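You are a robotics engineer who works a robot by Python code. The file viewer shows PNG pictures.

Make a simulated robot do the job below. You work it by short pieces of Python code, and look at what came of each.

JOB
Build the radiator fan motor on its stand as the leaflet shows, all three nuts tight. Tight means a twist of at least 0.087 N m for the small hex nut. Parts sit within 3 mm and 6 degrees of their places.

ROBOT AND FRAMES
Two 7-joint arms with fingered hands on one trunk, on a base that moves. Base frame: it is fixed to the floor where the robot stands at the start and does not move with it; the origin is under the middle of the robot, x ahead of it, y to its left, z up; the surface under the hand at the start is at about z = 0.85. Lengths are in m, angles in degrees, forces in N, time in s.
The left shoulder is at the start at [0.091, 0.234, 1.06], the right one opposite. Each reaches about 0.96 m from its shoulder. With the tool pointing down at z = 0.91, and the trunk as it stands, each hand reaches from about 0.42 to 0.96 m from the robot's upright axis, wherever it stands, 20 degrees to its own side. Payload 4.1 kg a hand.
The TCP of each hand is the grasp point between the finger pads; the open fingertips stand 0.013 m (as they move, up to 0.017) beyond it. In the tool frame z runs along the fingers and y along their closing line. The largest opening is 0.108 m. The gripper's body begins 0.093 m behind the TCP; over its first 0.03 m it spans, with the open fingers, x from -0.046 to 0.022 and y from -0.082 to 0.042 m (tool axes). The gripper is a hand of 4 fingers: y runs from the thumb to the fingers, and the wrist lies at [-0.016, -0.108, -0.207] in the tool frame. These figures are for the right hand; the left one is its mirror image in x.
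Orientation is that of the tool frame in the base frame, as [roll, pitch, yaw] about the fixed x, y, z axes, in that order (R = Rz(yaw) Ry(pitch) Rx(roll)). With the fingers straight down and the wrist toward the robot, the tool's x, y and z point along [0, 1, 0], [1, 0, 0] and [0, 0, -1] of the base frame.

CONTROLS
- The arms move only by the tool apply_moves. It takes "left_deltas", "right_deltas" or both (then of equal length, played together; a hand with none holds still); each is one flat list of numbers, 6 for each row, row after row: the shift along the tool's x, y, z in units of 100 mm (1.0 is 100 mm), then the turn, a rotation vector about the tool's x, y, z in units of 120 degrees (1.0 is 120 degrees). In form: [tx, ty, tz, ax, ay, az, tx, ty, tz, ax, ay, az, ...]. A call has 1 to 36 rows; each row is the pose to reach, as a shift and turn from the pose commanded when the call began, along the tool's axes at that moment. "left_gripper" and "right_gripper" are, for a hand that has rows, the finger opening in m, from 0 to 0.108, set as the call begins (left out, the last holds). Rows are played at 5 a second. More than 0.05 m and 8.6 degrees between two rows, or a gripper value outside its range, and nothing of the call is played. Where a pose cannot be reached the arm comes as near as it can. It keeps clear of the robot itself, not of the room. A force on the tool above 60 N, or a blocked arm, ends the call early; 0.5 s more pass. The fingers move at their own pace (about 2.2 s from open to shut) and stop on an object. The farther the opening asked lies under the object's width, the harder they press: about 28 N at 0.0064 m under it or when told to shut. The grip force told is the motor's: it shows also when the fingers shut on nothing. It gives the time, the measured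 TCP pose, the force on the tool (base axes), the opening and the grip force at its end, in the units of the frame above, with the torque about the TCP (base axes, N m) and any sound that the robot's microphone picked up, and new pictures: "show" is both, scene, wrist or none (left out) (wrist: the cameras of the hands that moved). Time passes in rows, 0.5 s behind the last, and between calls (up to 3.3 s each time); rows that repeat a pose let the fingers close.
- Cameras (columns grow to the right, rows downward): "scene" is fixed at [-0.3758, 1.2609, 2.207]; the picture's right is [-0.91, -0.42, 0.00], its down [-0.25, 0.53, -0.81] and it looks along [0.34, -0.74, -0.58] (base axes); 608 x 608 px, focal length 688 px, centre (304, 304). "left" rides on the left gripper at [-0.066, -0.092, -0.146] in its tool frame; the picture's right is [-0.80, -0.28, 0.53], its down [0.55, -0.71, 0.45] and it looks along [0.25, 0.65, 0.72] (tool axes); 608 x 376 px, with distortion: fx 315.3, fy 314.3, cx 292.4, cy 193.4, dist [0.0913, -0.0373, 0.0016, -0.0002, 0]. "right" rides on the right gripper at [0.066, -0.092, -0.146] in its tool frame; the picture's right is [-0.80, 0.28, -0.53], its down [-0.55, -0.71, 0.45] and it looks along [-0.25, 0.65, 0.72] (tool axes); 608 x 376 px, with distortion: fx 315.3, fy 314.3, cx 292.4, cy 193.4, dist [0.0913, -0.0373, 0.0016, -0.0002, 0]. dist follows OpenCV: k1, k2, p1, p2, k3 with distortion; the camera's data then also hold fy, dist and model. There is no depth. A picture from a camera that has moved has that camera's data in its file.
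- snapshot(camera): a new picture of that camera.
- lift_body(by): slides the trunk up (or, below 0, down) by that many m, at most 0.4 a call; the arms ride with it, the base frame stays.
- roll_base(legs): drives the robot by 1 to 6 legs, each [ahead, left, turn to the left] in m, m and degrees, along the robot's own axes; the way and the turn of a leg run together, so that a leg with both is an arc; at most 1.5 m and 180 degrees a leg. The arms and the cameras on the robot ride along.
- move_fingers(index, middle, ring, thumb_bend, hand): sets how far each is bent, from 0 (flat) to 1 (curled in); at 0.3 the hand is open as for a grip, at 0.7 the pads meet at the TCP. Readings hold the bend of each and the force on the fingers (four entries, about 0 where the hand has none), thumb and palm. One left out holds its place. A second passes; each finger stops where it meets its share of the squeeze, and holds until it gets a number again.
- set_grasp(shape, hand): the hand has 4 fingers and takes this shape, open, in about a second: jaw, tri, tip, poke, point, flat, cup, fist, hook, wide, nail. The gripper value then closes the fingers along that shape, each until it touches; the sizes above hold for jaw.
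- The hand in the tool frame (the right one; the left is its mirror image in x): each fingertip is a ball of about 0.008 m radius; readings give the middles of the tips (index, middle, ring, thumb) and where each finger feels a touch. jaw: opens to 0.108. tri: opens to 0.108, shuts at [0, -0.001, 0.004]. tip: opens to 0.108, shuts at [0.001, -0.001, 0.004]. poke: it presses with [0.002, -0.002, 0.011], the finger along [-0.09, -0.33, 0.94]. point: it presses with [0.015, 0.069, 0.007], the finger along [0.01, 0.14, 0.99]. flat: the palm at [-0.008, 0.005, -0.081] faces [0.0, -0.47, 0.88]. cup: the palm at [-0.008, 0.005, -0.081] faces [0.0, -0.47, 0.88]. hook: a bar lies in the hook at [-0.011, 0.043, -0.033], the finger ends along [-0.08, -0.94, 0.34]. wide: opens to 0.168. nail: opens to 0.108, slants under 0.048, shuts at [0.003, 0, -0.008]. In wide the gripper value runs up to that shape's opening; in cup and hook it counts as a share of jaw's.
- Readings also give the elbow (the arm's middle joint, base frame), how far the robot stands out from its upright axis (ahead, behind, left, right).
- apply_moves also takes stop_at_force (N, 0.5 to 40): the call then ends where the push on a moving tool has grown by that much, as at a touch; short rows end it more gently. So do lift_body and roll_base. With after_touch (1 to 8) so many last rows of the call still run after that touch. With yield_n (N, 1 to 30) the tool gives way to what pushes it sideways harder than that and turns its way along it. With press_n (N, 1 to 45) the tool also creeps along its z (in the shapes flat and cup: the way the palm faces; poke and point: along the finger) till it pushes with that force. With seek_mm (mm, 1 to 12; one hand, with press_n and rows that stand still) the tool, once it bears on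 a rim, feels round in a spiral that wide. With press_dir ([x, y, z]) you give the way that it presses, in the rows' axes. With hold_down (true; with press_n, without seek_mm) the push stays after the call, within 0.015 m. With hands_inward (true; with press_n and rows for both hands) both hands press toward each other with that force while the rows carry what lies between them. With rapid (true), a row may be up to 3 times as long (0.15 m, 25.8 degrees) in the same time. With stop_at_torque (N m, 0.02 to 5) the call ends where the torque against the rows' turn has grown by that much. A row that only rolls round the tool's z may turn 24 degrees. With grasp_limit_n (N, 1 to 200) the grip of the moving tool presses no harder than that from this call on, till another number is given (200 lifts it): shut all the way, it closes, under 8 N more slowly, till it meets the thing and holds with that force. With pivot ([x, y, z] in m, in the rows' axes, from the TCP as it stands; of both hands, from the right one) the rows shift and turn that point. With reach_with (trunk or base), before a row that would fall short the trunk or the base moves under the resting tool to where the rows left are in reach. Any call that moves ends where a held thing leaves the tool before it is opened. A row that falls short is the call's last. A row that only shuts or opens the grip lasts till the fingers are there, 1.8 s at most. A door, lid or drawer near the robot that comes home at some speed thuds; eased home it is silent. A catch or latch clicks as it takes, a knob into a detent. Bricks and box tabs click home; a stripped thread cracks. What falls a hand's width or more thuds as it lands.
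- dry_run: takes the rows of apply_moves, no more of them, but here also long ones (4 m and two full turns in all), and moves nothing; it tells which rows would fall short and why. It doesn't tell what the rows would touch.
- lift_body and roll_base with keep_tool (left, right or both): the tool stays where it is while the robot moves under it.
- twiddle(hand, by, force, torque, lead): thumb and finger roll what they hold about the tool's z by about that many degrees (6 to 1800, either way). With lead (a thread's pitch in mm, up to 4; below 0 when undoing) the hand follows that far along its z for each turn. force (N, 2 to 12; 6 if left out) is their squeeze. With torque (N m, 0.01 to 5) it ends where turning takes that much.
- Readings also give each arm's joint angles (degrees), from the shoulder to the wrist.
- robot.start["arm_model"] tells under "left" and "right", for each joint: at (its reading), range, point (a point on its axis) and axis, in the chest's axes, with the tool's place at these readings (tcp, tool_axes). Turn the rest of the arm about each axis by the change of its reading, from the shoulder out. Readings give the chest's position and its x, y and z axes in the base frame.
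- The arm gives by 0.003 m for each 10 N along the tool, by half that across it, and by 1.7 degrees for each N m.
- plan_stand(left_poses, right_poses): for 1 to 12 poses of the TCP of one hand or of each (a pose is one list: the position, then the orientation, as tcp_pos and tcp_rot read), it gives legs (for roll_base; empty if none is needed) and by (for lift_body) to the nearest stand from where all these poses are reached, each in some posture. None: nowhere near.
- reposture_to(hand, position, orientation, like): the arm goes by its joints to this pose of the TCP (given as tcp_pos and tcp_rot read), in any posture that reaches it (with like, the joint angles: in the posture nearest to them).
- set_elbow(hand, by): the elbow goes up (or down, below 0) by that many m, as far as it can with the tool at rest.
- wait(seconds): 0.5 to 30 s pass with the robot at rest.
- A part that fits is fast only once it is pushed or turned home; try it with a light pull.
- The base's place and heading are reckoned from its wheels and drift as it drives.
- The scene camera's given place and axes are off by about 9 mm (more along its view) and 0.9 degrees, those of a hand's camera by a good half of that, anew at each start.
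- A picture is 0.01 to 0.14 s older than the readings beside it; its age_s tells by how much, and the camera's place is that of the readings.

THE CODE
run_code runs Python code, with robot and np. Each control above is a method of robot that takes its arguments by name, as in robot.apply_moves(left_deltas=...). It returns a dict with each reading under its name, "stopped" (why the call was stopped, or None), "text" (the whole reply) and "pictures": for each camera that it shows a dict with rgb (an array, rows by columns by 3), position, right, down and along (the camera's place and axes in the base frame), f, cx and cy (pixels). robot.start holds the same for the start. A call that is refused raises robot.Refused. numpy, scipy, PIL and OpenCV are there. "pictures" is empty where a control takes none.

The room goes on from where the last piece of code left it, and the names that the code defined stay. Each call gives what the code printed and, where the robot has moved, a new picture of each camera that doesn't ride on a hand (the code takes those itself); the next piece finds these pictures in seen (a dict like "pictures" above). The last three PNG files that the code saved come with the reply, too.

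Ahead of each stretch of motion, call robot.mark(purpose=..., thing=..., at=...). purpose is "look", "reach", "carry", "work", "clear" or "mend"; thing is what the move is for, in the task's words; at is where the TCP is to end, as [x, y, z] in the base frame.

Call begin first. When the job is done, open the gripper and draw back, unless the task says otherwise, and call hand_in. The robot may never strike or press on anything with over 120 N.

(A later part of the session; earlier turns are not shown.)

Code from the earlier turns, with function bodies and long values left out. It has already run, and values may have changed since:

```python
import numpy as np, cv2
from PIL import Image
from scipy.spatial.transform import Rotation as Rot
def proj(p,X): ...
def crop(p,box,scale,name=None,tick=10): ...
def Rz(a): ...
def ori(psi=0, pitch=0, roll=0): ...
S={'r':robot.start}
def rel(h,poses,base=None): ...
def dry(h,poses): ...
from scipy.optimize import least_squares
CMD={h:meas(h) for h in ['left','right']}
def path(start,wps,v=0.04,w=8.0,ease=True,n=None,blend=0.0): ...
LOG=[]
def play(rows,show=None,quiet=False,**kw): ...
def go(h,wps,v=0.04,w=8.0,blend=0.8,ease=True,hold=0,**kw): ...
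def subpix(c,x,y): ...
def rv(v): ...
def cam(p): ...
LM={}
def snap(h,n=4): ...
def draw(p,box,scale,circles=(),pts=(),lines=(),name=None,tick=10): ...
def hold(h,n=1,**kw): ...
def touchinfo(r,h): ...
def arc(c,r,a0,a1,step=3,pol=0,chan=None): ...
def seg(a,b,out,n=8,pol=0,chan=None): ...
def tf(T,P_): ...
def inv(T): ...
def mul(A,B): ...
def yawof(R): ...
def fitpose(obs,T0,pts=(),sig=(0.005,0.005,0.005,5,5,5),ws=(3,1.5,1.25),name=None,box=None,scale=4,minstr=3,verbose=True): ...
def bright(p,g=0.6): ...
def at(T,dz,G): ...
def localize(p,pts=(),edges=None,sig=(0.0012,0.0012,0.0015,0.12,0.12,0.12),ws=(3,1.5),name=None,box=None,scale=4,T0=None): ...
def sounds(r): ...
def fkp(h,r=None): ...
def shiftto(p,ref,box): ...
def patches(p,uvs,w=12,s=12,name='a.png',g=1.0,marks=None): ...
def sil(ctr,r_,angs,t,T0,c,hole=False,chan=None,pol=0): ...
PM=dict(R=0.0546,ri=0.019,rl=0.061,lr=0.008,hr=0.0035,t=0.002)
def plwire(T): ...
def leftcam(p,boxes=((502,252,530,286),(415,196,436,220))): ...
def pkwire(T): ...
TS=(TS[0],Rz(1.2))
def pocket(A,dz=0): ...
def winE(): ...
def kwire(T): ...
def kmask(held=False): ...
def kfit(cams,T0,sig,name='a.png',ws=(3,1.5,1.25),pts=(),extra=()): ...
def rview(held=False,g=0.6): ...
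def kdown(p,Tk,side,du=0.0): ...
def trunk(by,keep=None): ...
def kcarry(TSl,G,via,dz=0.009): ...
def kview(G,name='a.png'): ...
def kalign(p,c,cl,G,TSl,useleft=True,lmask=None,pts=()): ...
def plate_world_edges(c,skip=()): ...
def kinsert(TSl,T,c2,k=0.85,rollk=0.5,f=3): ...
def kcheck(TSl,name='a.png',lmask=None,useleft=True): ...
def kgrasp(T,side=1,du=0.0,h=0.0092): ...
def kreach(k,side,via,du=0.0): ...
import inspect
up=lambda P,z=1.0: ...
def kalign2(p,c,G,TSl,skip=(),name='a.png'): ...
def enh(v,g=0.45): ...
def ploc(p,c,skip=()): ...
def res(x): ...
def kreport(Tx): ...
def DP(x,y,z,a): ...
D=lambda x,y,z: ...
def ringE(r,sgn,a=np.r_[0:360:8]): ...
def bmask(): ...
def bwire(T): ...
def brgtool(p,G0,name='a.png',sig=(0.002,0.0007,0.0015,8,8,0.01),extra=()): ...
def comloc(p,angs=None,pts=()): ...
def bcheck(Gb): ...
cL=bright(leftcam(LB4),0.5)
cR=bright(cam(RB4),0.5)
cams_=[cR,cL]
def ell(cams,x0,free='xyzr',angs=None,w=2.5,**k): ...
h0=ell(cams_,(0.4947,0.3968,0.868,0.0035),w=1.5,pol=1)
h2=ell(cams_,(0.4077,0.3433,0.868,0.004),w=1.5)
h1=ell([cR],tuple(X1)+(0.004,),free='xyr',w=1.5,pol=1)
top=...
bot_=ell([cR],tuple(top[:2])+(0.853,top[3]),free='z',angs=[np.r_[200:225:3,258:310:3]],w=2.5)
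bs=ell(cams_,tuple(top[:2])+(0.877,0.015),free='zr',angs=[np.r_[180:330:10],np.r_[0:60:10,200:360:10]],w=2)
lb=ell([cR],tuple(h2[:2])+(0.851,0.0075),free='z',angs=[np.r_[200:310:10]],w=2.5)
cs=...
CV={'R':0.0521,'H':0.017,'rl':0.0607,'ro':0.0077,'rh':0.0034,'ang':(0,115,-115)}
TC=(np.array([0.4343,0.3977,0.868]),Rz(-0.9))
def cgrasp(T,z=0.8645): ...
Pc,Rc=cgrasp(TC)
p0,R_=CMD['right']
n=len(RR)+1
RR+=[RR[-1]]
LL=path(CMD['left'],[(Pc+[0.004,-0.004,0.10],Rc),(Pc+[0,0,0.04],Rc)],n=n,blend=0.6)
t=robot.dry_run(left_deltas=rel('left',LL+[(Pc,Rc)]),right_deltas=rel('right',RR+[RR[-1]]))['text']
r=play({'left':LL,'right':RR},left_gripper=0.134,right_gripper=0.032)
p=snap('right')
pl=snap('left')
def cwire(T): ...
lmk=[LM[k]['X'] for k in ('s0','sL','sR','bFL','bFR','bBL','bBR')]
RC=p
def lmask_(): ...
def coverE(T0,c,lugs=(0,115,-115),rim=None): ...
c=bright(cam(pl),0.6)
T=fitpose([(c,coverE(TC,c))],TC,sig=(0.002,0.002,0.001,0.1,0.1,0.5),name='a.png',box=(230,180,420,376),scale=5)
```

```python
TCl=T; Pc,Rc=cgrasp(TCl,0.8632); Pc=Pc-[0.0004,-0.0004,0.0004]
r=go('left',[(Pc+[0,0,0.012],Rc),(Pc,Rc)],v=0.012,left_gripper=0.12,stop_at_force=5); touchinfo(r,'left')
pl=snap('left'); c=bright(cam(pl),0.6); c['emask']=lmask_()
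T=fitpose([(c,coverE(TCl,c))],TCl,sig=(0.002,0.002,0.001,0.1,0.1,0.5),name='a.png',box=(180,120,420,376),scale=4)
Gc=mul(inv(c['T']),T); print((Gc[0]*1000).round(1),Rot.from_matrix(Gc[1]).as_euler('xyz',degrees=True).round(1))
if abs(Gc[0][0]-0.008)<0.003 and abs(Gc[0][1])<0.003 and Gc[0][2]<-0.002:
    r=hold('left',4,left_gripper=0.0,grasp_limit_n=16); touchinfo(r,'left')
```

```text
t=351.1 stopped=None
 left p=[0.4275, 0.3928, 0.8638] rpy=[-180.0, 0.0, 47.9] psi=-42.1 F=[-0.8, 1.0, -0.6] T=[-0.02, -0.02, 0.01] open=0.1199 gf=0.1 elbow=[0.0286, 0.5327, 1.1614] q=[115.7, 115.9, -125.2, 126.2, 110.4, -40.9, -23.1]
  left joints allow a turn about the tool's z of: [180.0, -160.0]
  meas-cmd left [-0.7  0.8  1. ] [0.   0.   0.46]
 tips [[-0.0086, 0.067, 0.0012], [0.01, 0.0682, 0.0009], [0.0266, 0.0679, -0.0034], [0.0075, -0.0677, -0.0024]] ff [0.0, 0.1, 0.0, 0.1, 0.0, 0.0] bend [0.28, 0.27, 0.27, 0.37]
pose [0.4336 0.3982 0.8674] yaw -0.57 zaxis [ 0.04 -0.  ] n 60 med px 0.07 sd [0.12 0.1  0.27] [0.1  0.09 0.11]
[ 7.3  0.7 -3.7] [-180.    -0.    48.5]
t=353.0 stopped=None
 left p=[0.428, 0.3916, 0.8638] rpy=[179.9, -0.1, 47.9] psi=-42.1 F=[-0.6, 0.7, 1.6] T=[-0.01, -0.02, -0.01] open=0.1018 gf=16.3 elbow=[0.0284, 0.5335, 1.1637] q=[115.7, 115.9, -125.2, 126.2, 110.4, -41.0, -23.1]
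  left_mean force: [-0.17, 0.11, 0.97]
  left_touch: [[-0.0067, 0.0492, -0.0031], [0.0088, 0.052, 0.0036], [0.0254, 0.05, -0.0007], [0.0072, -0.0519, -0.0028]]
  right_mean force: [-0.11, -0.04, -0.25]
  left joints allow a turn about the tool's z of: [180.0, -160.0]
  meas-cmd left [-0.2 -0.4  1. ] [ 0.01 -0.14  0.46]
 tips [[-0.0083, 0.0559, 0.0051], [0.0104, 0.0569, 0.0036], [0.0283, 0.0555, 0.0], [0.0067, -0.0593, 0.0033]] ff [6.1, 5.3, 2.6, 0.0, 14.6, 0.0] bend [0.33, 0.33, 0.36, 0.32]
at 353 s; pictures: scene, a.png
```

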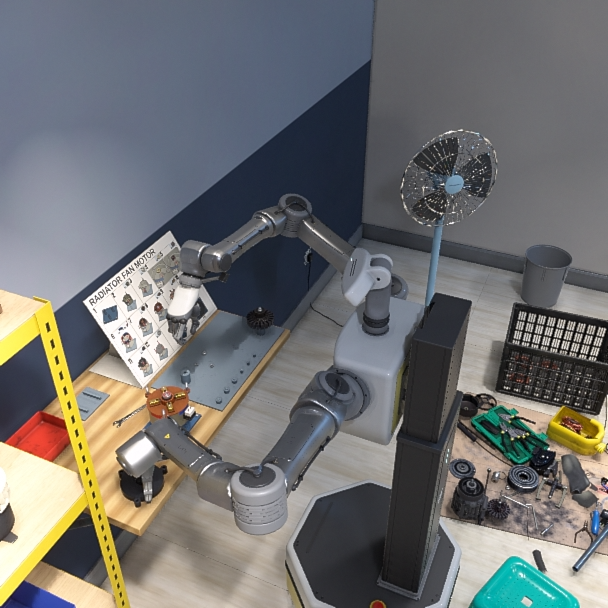

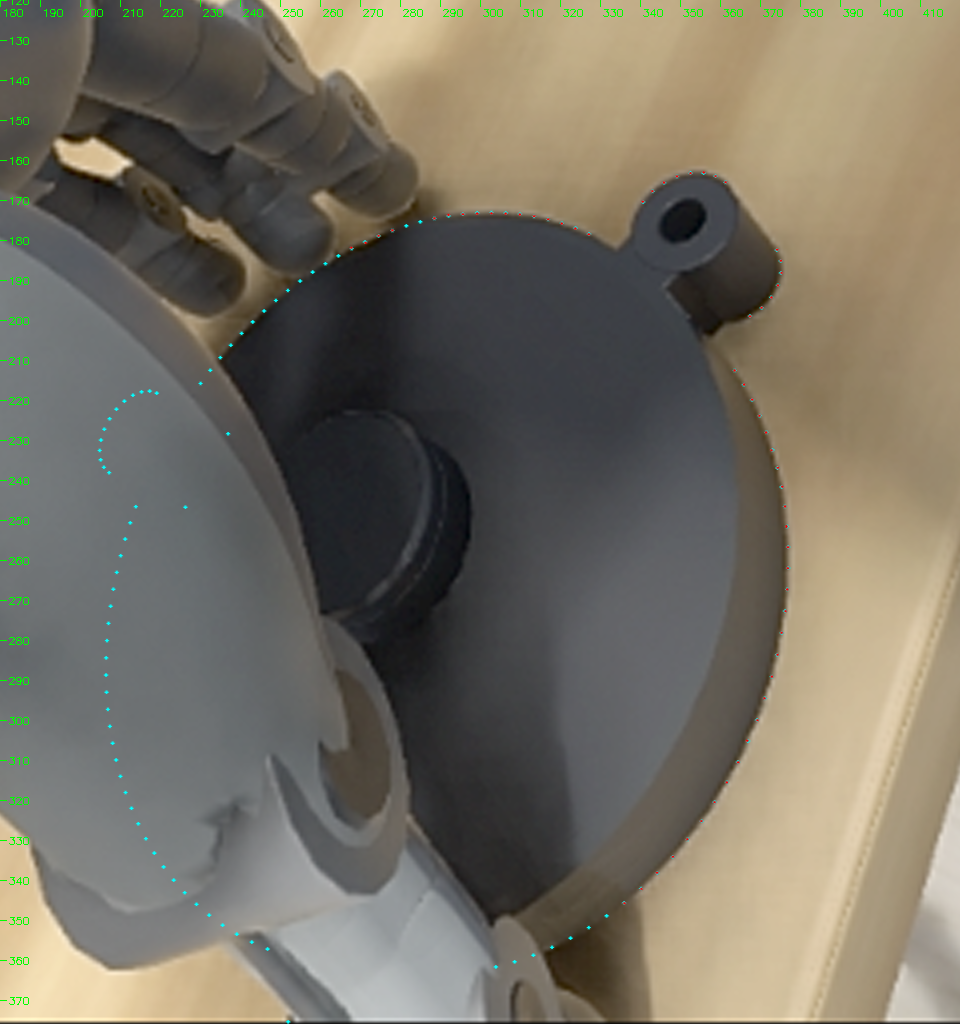

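```python
robot.mark(purpose='carry',thing='cover',at=[0.474,0.195,0.954])
p0,R_=CMD['left']
r=play({'left':[(p0+[0,0,z],R_) for z in (0.002,0.006,0.013,0.02)]}); touchinfo(r,'left')
def cfit(pl,G,name='a.png',sig=(0.002,0.002,0.002,4,4,3)):
    c=bright(cam(pl),0.6); c['emask']=lmask_(); T0=mul(c['T'],G); o=Rz(-115)@np.array([CV['rl'],0,0])
    E=coverE(T0,c,lugs=(-115,)); 
    for e in E: e['pol']=0
    E+=[arc(o,CV['rh'],0,345,15,pol=1),arc((0,0,0),CV['R'],150,232,3)]
    T=fitpose([(c,E)],T0,sig=sig,name=name,box=(180,120,420,376),scale=4)
    G=mul(inv(c['T']),T); print((G[0]*1000).round(1),Rot.from_matrix(G[1]).as_euler('xyz',degrees=True).round(1)); return G
pl=snap('left'); Gc1=cfit(pl,Gc)
```

```text
t=354.3 stopped=None
 left p=[0.4272, 0.3927, 0.8841] rpy=[179.9, -0.1, 47.9] psi=-42.1 F=[-0.1, -0.5, -2.3] T=[-0.02, -0.01, -0.02] open=0.1017 gf=16.0 elbow=[0.0229, 0.5329, 1.1617] q=[116.7, 117.0, -122.4, 126.2, 111.5, -44.6, -22.4]
  left_touch: [[-0.007, 0.0488, -0.0024], [0.0086, 0.0524, 0.0043], [0.0249, 0.0497, 0.0], [0.0079, -0.052, -0.003]]
  left joints allow a turn about the tool's z of: [180.0, -160.0]
  meas-cmd left [-1.   0.7  1.3] [ 0.01 -0.14  0.46]
 tips [[-0.0083, 0.0559, 0.0051], [0.0104, 0.0569, 0.0036], [0.0272, 0.0554, 0.0002], [0.0067, -0.0593, 0.0033]] ff [6.0, 5.4, 3.1, 0.0, 14.1, 0.0] bend [0.33, 0.33, 0.36, 0.32]
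pose [0.4325 0.3991 0.8863] yaw -1.02 zaxis [0.4  0.35] n 114 med px 0.09 sd [0.13 0.08 0.33] [0.25 0.14 0.13]
[ 7.9  0.1 -2.8] [179.6  -0.5  48.9]
at 354 s; pictures: scene, a.png
```

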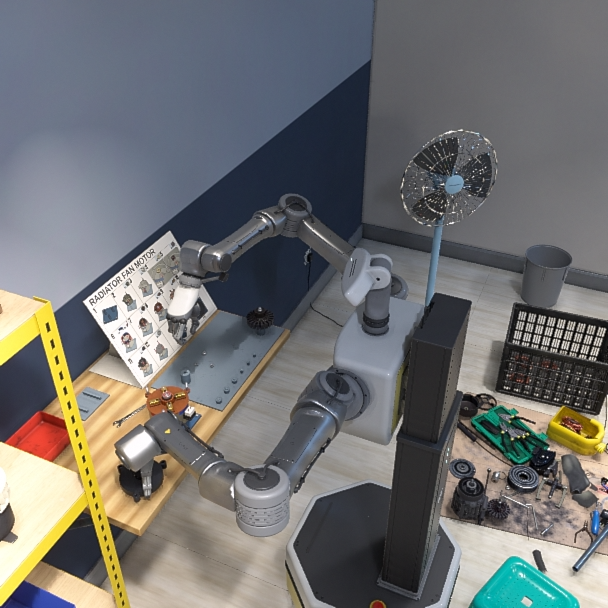

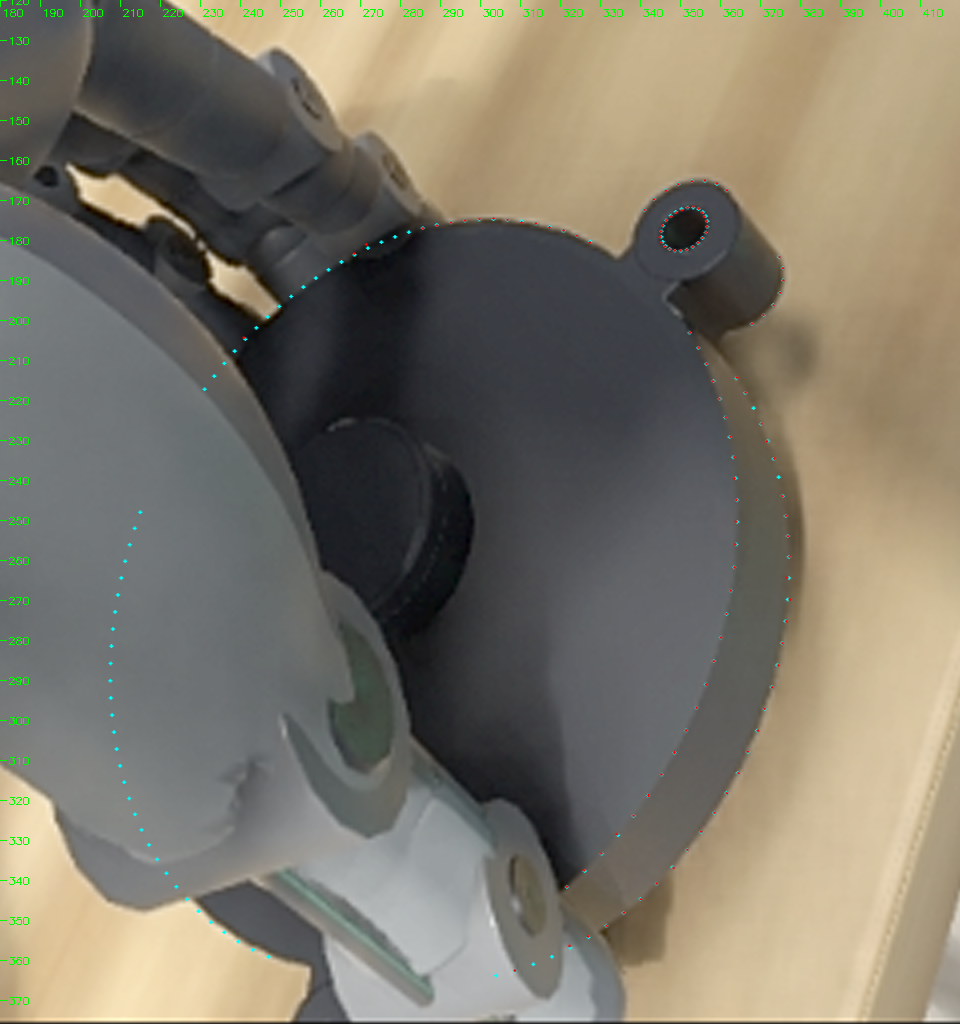

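```python
ST=np.array([LM[k]['X'] for k in ('s0','sL','sR')])
def studfit(ST):
    s=least_squares(lambda x:np.array([x[:2]+(Rz(A+x[2])@[CV['rl'],0,0])[:2] for A in CV['ang']]).ravel()*1000-ST[:,:2].ravel()*1000,[0.48,0.2,0],x_scale=[1e-3,1e-3,1]); print(s.x.round(4),s.fun.round(2)); return (np.r_[s.x[:2],0.9565],Rz(s.x[2]))
TCS=studfit(ST); Gc=Gc1
Ph,Rh=at(TCS,0.0315,Gc); p0,R_=CMD['left']
wps=[(np.array([0.430,0.385,0.955]),R_),(np.array([0.442,0.33,1.005]),Rh),(Ph+[-0.004,0.022,0.02],Rh),(Ph+[0,0,0.008],Rh)]
ps=path(CMD['left'],wps,0.025,4,blend=0.8)+[(Ph+[0,0,0.002],Rh),(Ph,Rh)]
t=dry('left',ps+[(Ph-[0,0,0.033],Rh)]); print(len(ps),t[:100]); assert t.startswith('every row')
r=play({'left':ps}); touchinfo(r,'left')
p=snap('right'); pl=snap('left'); Gc2=cfit(pl,Gc,name='b.png')
Tc=mul(cam(pl)['T'],Gc2)
Image.fromarray(np.hstack([draw(bright(cam(p),0.6),(180,0,380,210),4.5,pts=lmk,lines=cwire(Tc)),draw(bright(cam(pl),0.6),(260,120,470,330),4.5,pts=lmk,lines=plwire(TS))])).save('a.png')
```

```text
[0.4798 0.2005 0.5253] [-0.59  0.14  0.41 -0.21  0.18  0.07]
15 every row is in reach
left fingertips at the last pose, as now bent (base frame): [[0.514, 0.153, 0.
t=357.8 stopped=None
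 left p=[0.4772, 0.1945, 0.9866] rpy=[179.9, -0.5, 50.2] psi=-39.8 F=[0.5, 0.8, -1.3] T=[-0.02, 0.05, 0.01] open=0.103 gf=15.9 elbow=[0.1375, 0.5024, 1.2312] q=[120.3, 96.5, -108.9, 137.4, 95.6, -44.1, 24.5]
  left_touch: [[-0.0081, 0.0481, -0.0008], [0.0088, 0.0511, 0.0042], [0.0254, 0.0495, 0.0002], [0.0075, -0.0521, -0.0014]]
  left joints allow a turn about the tool's z of: [200.0, -30.0]
  meas-cmd left [ 2.6 -0.   1.5] [-0.1   0.09  0.78]
 tips [[-0.0084, 0.0561, 0.0059], [0.0104, 0.0569, 0.0036], [0.0272, 0.054, -0.0007], [0.007, -0.0588, 0.002]] ff [7.4, 4.5, 3.1, 0.0, 13.8, 0.0] bend [0.33, 0.34, 0.36, 0.31]
pose [0.4811 0.2019 0.9876] yaw 5.33 zaxis [-1.17 -2.02] n 81 med px 0.15 sd [0.19 0.09 0.43] [0.32 0.15 0.18]
[ 8.  -0.3 -1.8] [-178.4    1.    44.7]
at 358 s; pictures: scene, b.png, a.png
```

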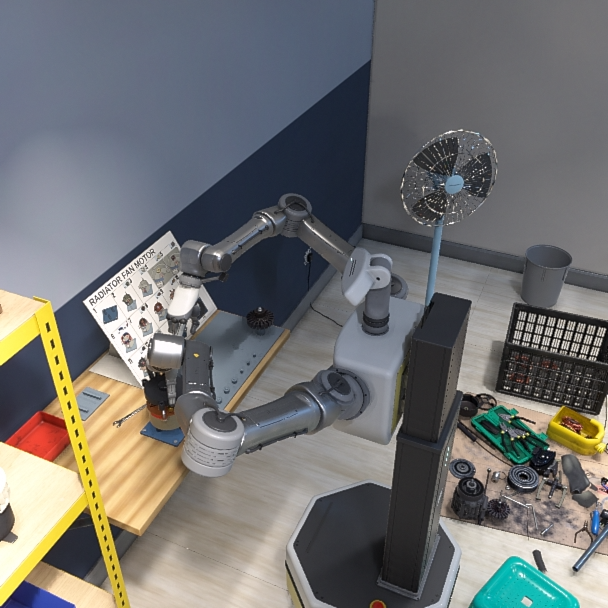

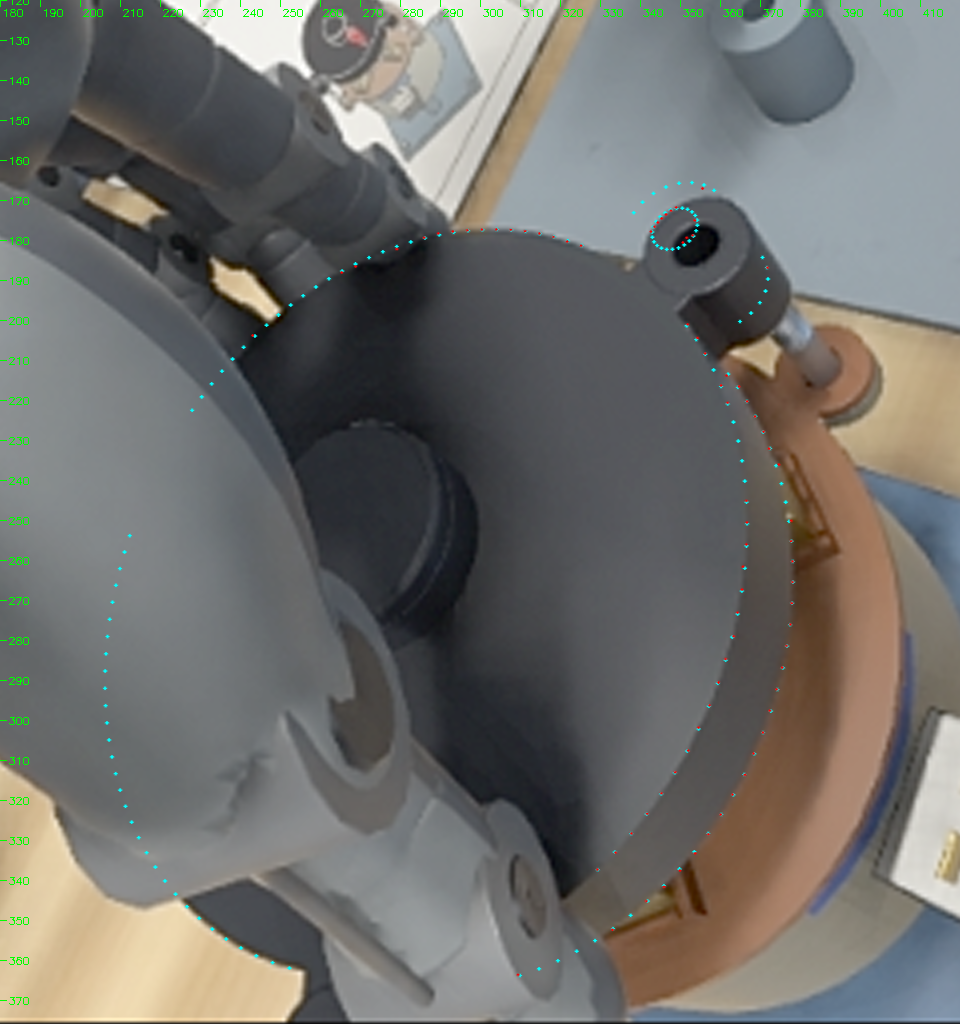

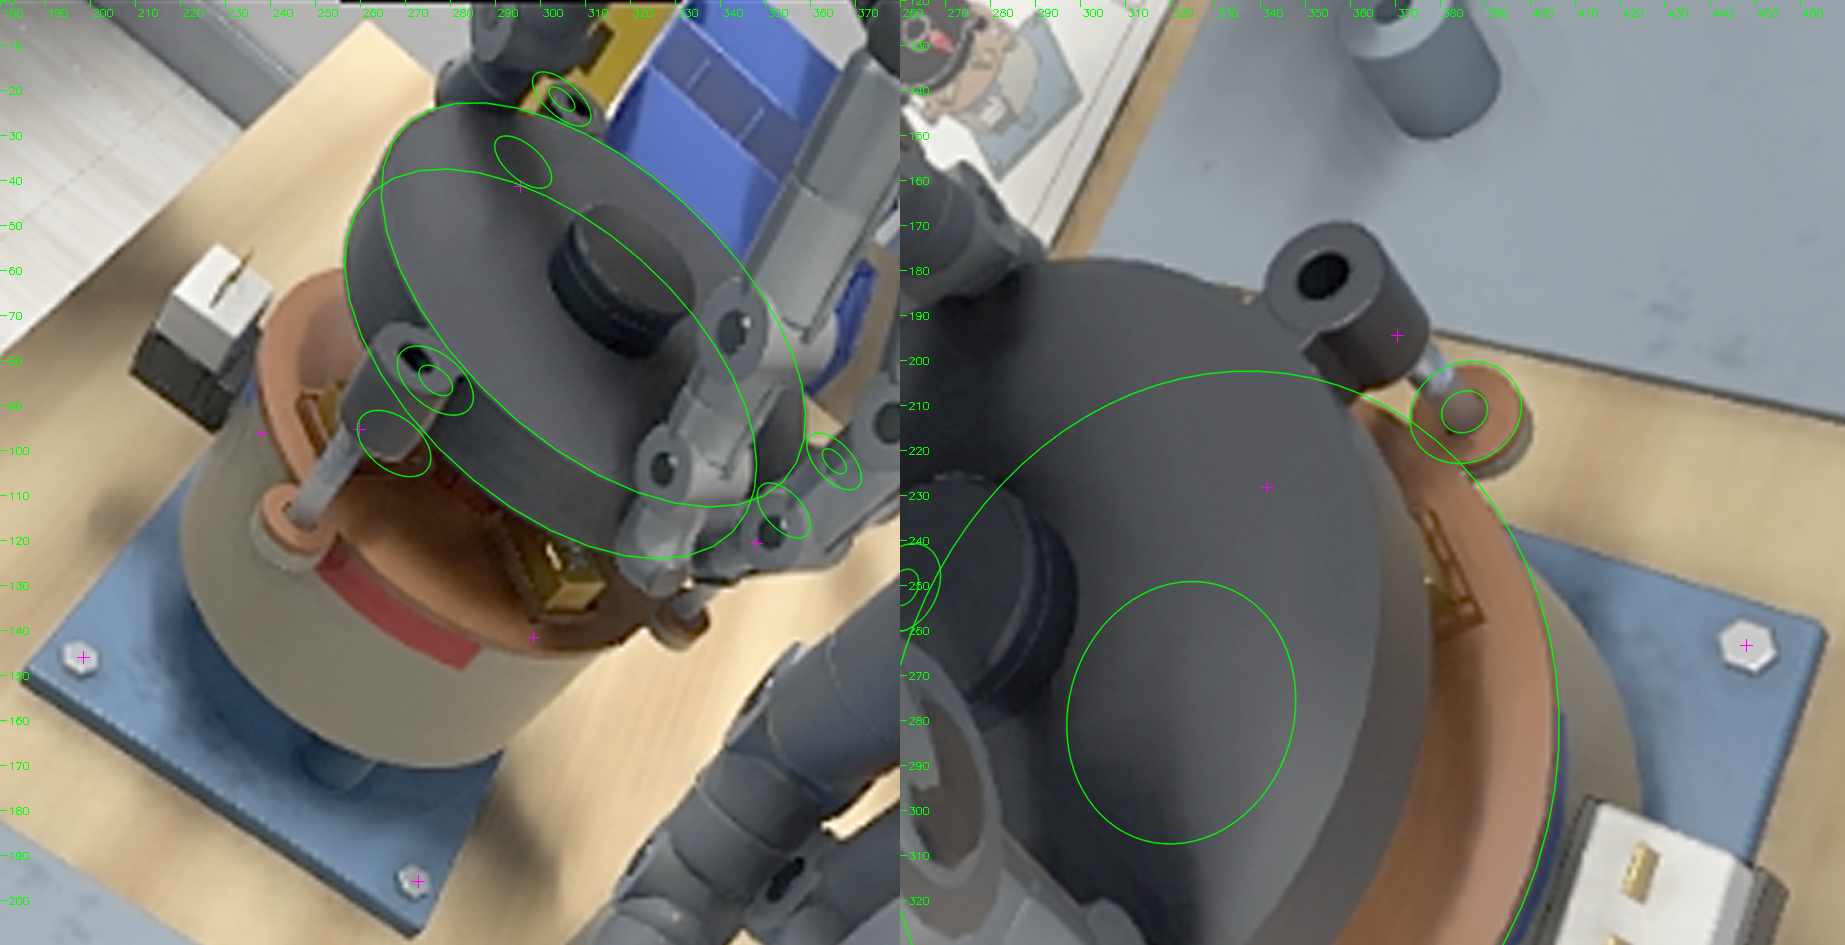

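```python
cc=cam(RC)
patches(bright(cc,0.7),[proj(cc,LM[k]['X'])[0] for k in ('s0','sL','sR','bFR','bBR')],w=8,s=20,name='a.png')
print([proj(cc,LM[k]['X'])[0].round(1) for k in ('s0','sL','sR','bFR','bBR')])
print([shiftto(p,RC,b) for b in ((185,135,212,160),(260,185,284,208),(215,55,238,85))])
Image.fromarray(np.hstack([crop(bright(p,0.45),(235,62,295,130),13,tick=5),crop(bright(pl,0.45),(335,162,405,230),13,tick=5)])).save('b.png')
Image.fromarray(np.hstack([crop(bright(p,0.45),(290,10,330,45),16,tick=5),crop(bright(pl,0.6),(430,245,470,280),16,tick=5),crop(bright(p,0.45),(315,115,355,150),16,tick=5)])).save('c.png')
```

```text
[array([347.9, 121. ]), array([295.3,  41.7]), array([259.7,  95.7]), array([198.4, 146.4]), array([272.8, 196.1])]
[(array([ 0.43822908, -0.23582602], dtype=float32), 0.9588103890419006), (array([ 0.29703712, -0.25177526], dtype=float32), 0.9698871970176697), (array([0.18056774, 0.08992815], dtype=float32), 0.9436601400375366)]
at 358 s; pictures: a.png, b.png, c.png
```

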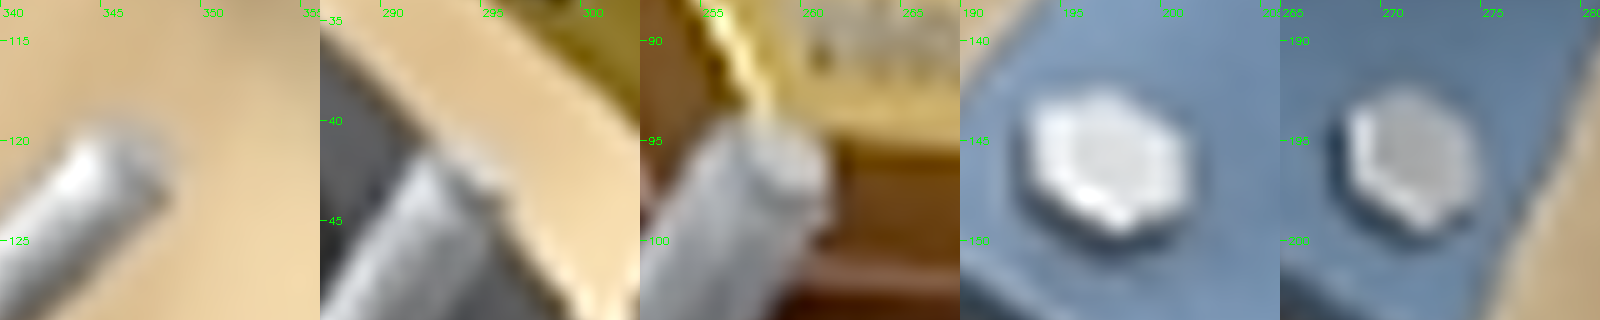

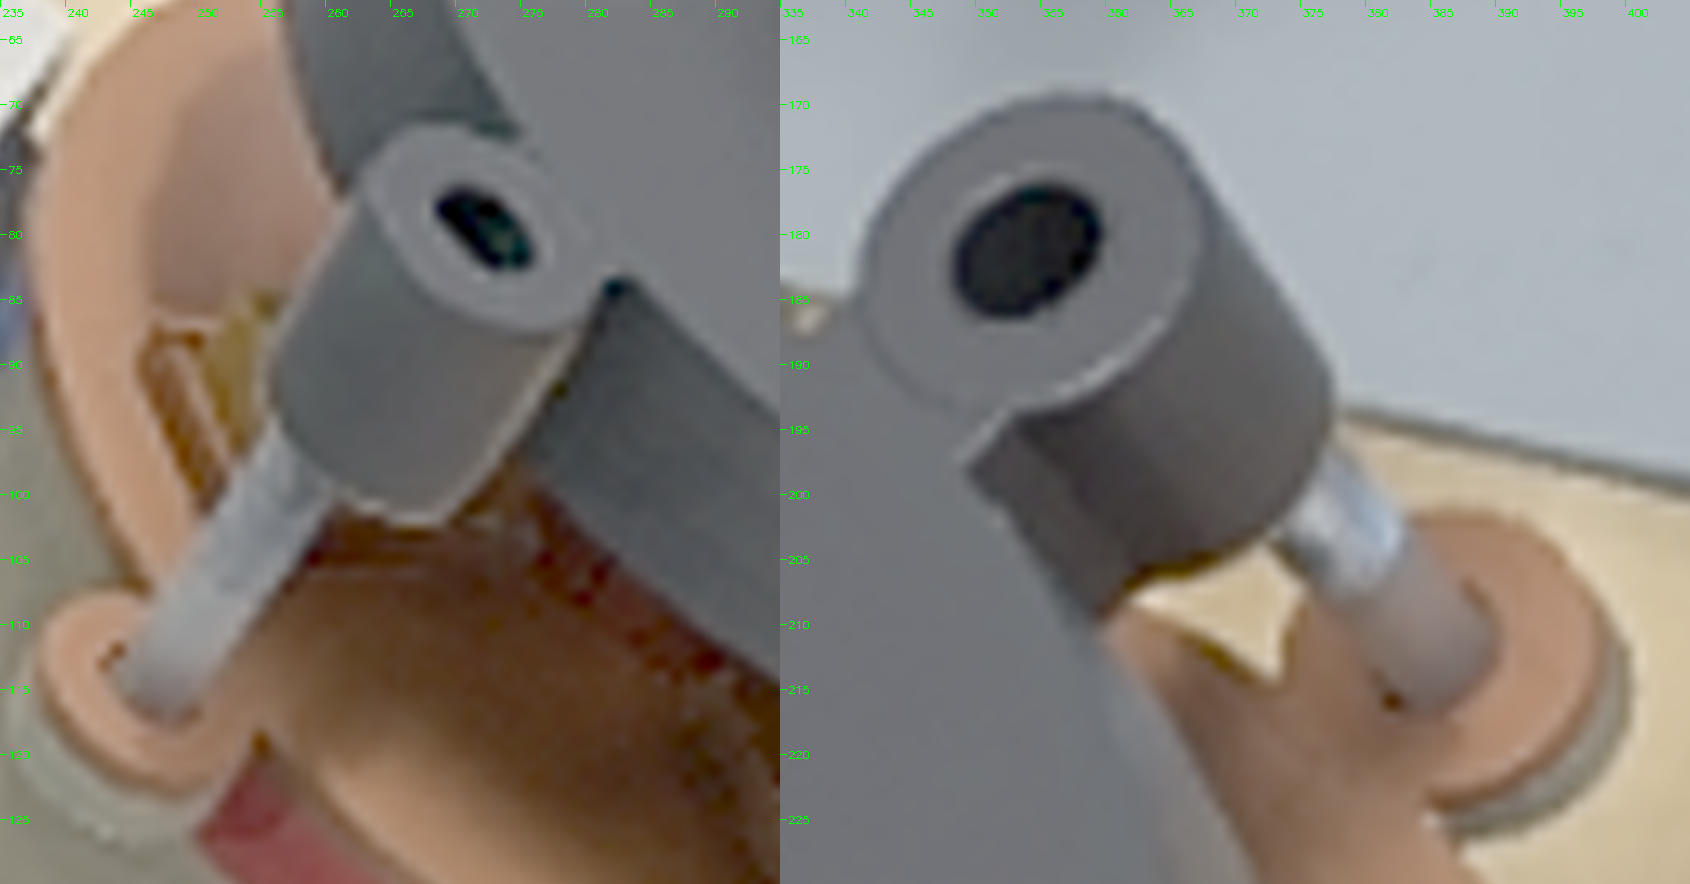

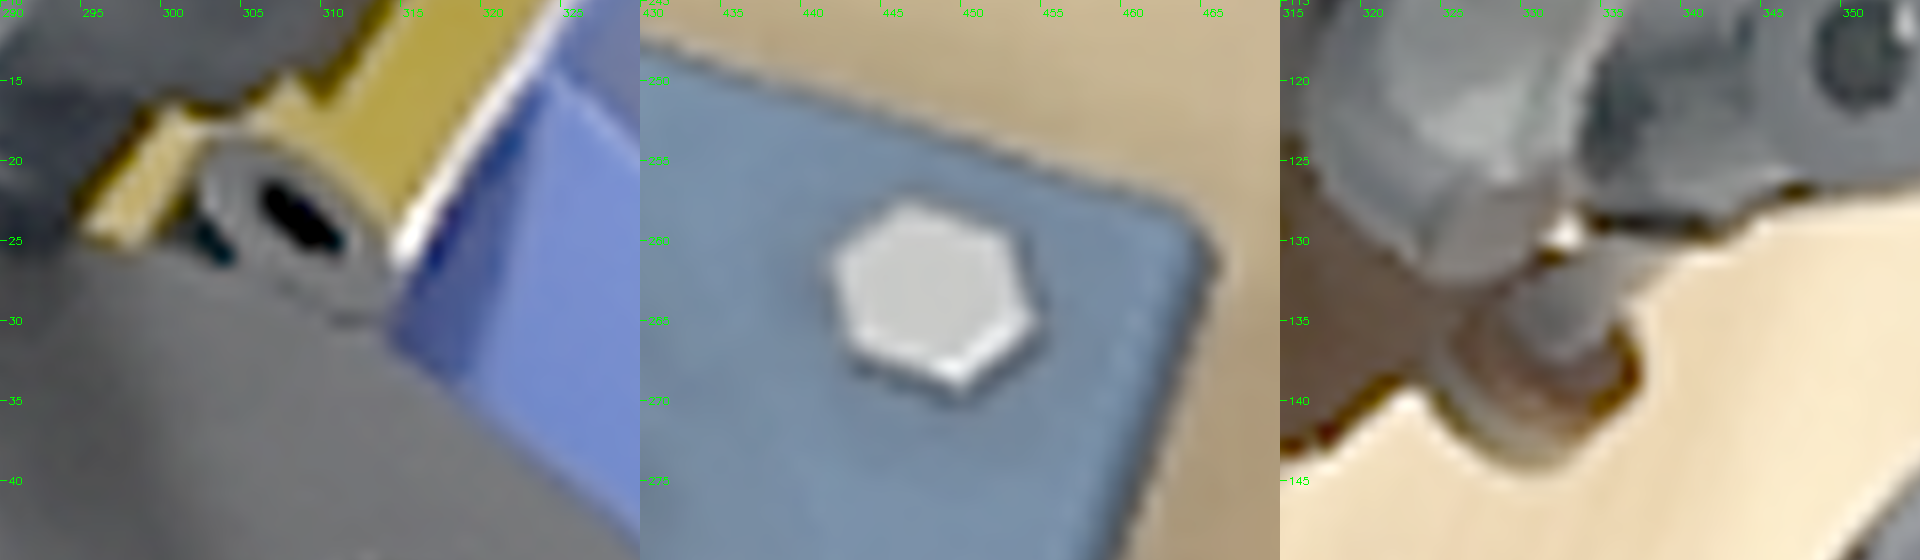

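```python
RC.pop('Tfit',None)
cc=localize(RC,pts=[('s0',(347.0,121.0)),('sL',(294.7,42.0)),('sR',(259.2,96.0)),('bFR',(197.6,145.9)),('bBR',(271.7,195.9))],sig=(0.002,0.002,0.002,0.3,0.3,0.3))
ccb=bright(cc,0.6); ccb['emask']=np.full((376,608),255,np.uint8)
EP=[sil((0,0,0),PM['R'],np.r_[np.arange(-102,-12,3),np.arange(12,102,3),np.arange(128,165,3),np.arange(195,232,3)],PM['t'],TS,ccb,chan=(-1,1,0))]+[sil(Rz(A)@[0.0607,0,0],0.0075,A+np.arange(-100,101,15),PM['t'],TS,ccb,chan=(-1,1,0)) for A in (0,115,-115)]
TS2=fitpose([(ccb,EP)],TS,sig=(0.001,0.001,0.0002,0.05,0.05,1.5),name='c.png',box=(220,30,360,160),scale=7)
def studE(X,c,z0,z1,n=8):
    d=X-c['position']; nn=np.array([-d[1],d[0],0]); nn/=np.linalg.norm(nn)
    return [seg(np.r_[X[:2],z0]+s*nn*0.003,np.r_[X[:2],z1]+s*nn*0.003,s*nn,n,chan=(1,0,-1)) for s in (1,-1)]
def rcam(p):
    sh=[shiftto(p,RC,b) for b in ((185,135,212,160),(260,185,284,208))]; d=np.mean([s for s,m in sh if m>0.7],0); c=dict(cam(RC)); c['rgb']=p['rgb']; c['cx']+=d[0]; c['cy']+=d[1]; print('rshift',d.round(2)); return c
def lloc(pl,bolt,z1=0.958):
    pb=bright(pl,0.6); pb.pop('Tfit',None); c=cam(pb)
    e=sil((0,0,0),PM['R'],np.arange(150,232,3),PM['t'],TS2,c,chan=(-1,1,0)); e=dict(e,P=tf(TS2,e['P']),T=e['T']@TS2[1].T,O=e['O']@TS2[1].T)
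    c2=localize(pb,pts=[('bFR',bolt)],edges=[e]+studE(LM['sR']['X'],c,0.946,z1),sig=(0.002,0.002,0.002,0.15,0.15,0.3),ws=(3,1.5,1.25),name='b.png',box=(330,160,470,376),scale=5); pl['Tfit']=pb['Tfit']; return c2
cl=lloc(pl,(448.2,263.2)); cr=bright(rcam(p),0.5)
def cstereo(cl,cr,T0,pts=(),name='a.png'):
    cl=dict(cl); cl['emask']=lmask_(); o=lambda A:Rz(A)@np.array([CV['rl'],0,0])
    EL=coverE(T0,cl,lugs=(-115,))+[arc(o(-115),CV['rh'],0,345,15,pol=1),arc((0,0,0),CV['R'],150,232,3)]
    ER=[sil((0,0,0),CV['R'],np.r_[np.arange(-100,-68,3),np.arange(150,225,3),np.arange(40,100,3)],CV['H'],T0,cr),arc((0,0,0),CV['R'],-100,-66,3),arc(o(-115),CV['rh'],0,345,20,pol=1),sil(o(-115),CV['ro'],-115+np.arange(-80,81,15),CV['H'],T0,cr)]
    for e in EL[:2]: e['pol']=0
    T=fitpose([(cl,EL),(cr,ER)],T0,pts=[({'l':cl,'r':cr}[k],o(A),uv) for k,A,uv in pts],sig=(0.003,0.003,0.003,3,3,3),ws=(2,1.5,1.25))
    Image.fromarray(np.hstack([draw(cr,(230,10,380,160),6,lines=cwire(T),pts=ST),draw(cl,(255,150,420,376),900/226,lines=cwire(T),pts=ST)[:900]])).save(name)
    for A,X in zip(CV['ang'],ST): print(A,'hole bottom - stud tip',((tf(T,o(A)-[0,0,CV['H']])[0]-X)*1000).round(2))
    return T
Tc=cstereo(cl,cr,mul(cl['T'],(Gc[0]+[0,0,0.0015],Gc[1])),pts=[('l',-115,(354.0,181.3)),('r',-115,(272.3,79.6)),('r',115,(308.8,23.6))])
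Gc=mul(inv(cl['T']),Tc); print((Gc[0]*1000).round(1),Rot.from_matrix(Gc[1]).as_euler('xyz',degrees=True).round(1))
```

```text
localize d [ 0.2 -0.5  1.1] [ 0.01 -0.24 -0.04] res [[-0.1, 0.2], [0.0, -0.1], [-0.1, -0.2], [0.1, 0.2], [0.2, -0.0]]
pose [0.4798 0.201  0.9395] yaw -0.68 zaxis [-0.04 -0.05] n 90 med px 0.28 sd [0.09 0.23 0.17] [0.05 0.05 0.15]
localize d [-0.9  0.5  2.3] [ 0.04 -0.09  0.07] res [[-0.4, 0.0]]
rshift [ 0.37 -0.24]
pose [0.481  0.2018 0.9881] yaw 1.08 zaxis [-1.37 -2.  ] n 212 med px 0.26 sd [0.04 0.04 0.06] [0.07 0.1  0.07]
0 hole bottom - stud tip [1.03 2.63 7.11]
115 hole bottom - stud tip [1.49 1.41 5.84]
-115 hole bottom - stud tip [2.42 1.77 2.62]
[ 8.   0.7 -0.1] [-178.4    1.    49. ]
at 358 s; pictures: c.png, b.png, a.png
```

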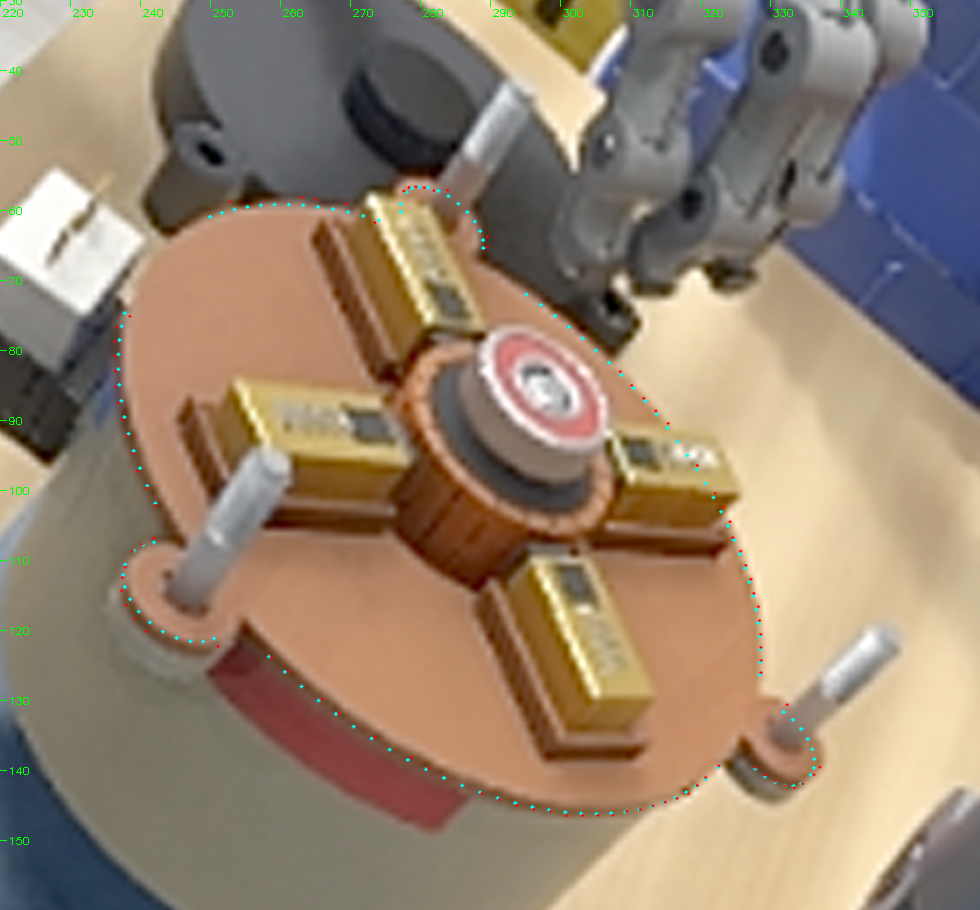

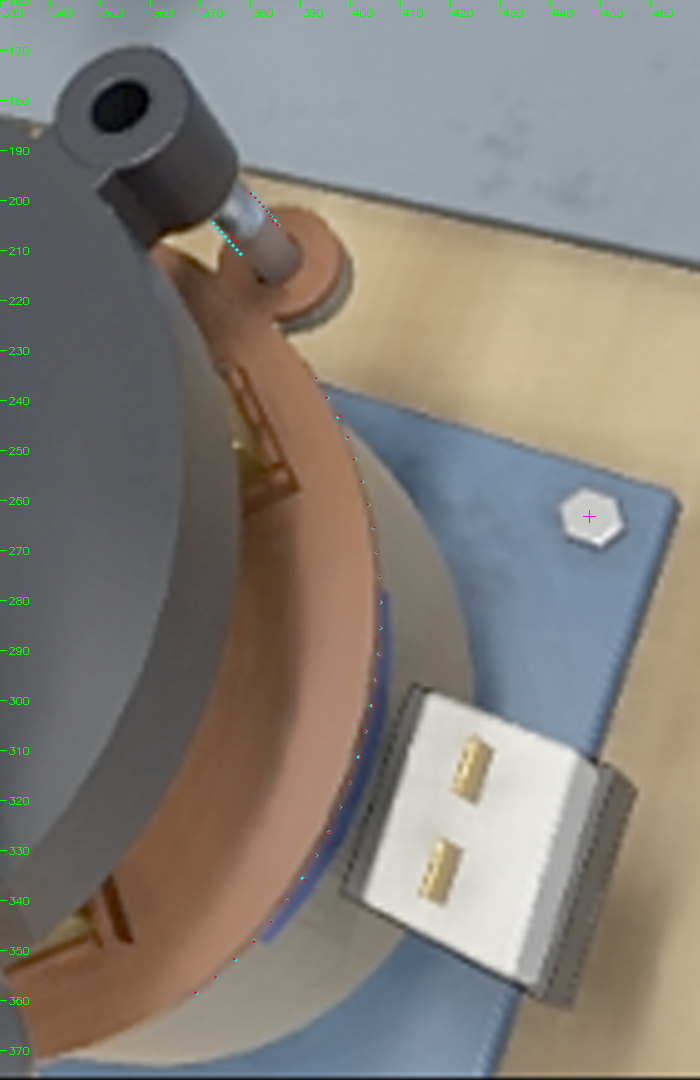

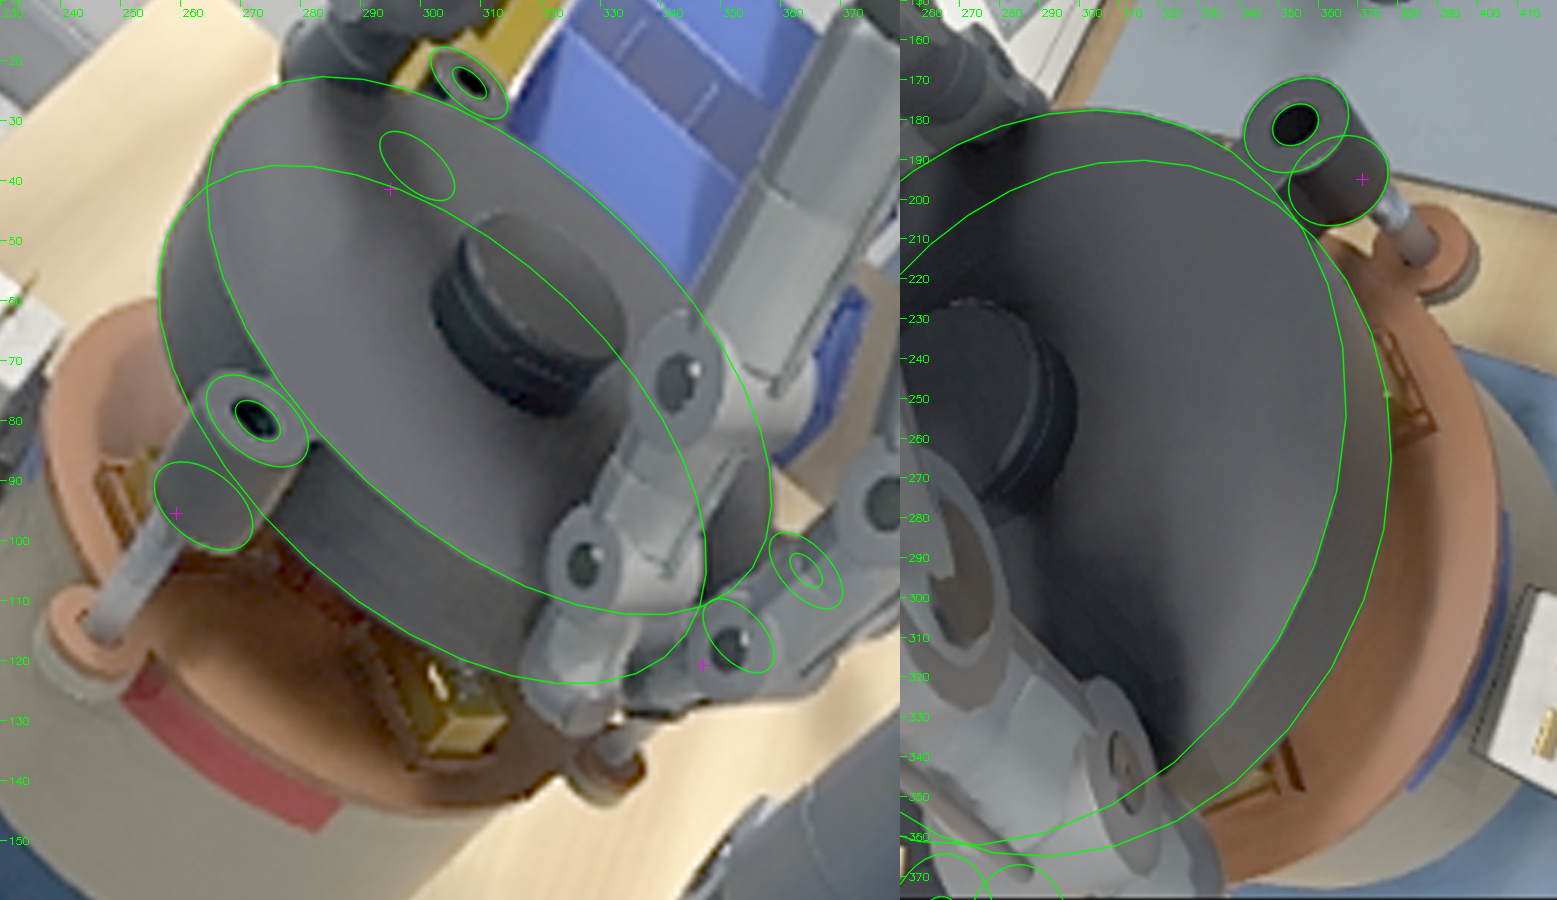

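```python
def ccorr(Tc,dz,k=(1,1),kr=1.0):
    """hand pose that puts the cover level and centred, its bottom dz lower"""
    b=tf(Tc,np.array([0,0,-CV['H']]))[0]; Q=rv(Rot.from_matrix(TCS[1]@Tc[1].T).as_rotvec()*kr)
    d=np.r_[(TCS[0][:2]-b[:2])*np.array(k),-dz]; p0,R_=CMD['left']; piv=b-cl['T'][0]
    return p0+d+piv-Q@piv,Q@R_
P1=ccorr(Tc,0.003,k=(0.6,0.95)); f0=fkp('left')
r=play({'left':[P1]}); touchinfo(r,'left'); print(((fkp('left')-f0)*1000).round(1))
def cmeasure(Gc,z1=0.955,name='a.png'):
    global cl,cr,p,pl
    ref=pl; p=snap('right'); pl=snap('left')
    u=proj(cam(pl),LM['bFR']['X'])[0]; u0=BOLT.round().astype(int)
    g=lambda q:cv2.cvtColor(q['rgb'],cv2.COLOR_RGB2GRAY).astype(np.float32)
    tp=g(BREF)[u0[1]-10:u0[1]+11,u0[0]-10:u0[0]+11]; ui=u.round().astype(int); cm=cv2.matchTemplate(g(pl)[ui[1]-18:ui[1]+19,ui[0]-18:ui[0]+19],tp,cv2.TM_CCOEFF_NORMED); _,mx,_,loc=cv2.minMaxLoc(cm)
    bolt=ui-8+np.array(subpix(cm,*loc))+(BOLT-u0); print('bolt',bolt.round(1),round(mx,2))
    cl=lloc(pl,bolt,z1); cr=bright(rcam(p),0.5)
    Tc=cstereo(cl,cr,mul(cl['T'],Gc),name=name); Gc=mul(inv(cl['T']),Tc); print((Gc[0]*1000).round(1),Rot.from_matrix(Gc[1]).as_euler('xyz',degrees=True).round(1)); return Tc,Gc
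BREF=pl; BOLT=np.array([448.2,263.2])
Tc,Gc=cmeasure(Gc)
```

```text
t=359.2 stopped=None
 left p=[0.4739, 0.1942, 0.9843] rpy=[179.6, 1.6, 49.6] psi=-40.4 F=[-0.6, 0.2, -1.8] T=[-0.03, -0.01, 0.04] open=0.1063 gf=16.0 elbow=[0.144, 0.5023, 1.2275] q=[119.8, 96.7, -108.7, 136.8, 98.5, -43.1, 22.4]
  left_touch: [[-0.0077, 0.0481, -0.0014], [0.0088, 0.0505, 0.0044], [0.0254, 0.0493, 0.0003], [0.0071, -0.0531, -0.0018]]
  left joints allow a turn about the tool's z of: [200.0, -30.0]
  meas-cmd left [-0.1  0.8  1.9] [ 0.11 -0.15  0.76]
 tips [[-0.0092, 0.055, 0.0072], [0.0103, 0.0558, 0.0048], [0.0272, 0.054, -0.0007], [0.0072, -0.0599, 0.0024]] ff [6.9, 5.0, 3.0, 0.0, 13.8, 0.0] bend [0.33, 0.34, 0.36, 0.31]
[-2.1 -1.7 -2.5]
bolt [439.4 266.3] 0.98
localize d [-0.4  0.9  0.7] [ 0.09 -0.07 -0.  ] res [[-0.4, 0.1]]
rshift [ 0.28 -0.25]
pose [0.4787 0.2006 0.9847] yaw 0.44 zaxis [-0.26 -0.35] n 205 med px 0.24 sd [0.04 0.04 0.06] [0.08 0.09 0.07]
0 hole bottom - stud tip [-1.53  0.28  2.43]
115 hole bottom - stud tip [-0.45  0.07  1.33]
-115 hole bottom - stud tip [-0.84  0.34  1.23]
[ 7.9  0.  -0.6] [-178.3    0.9   49.1]
at 359 s; pictures: scene, b.png, a.png
```

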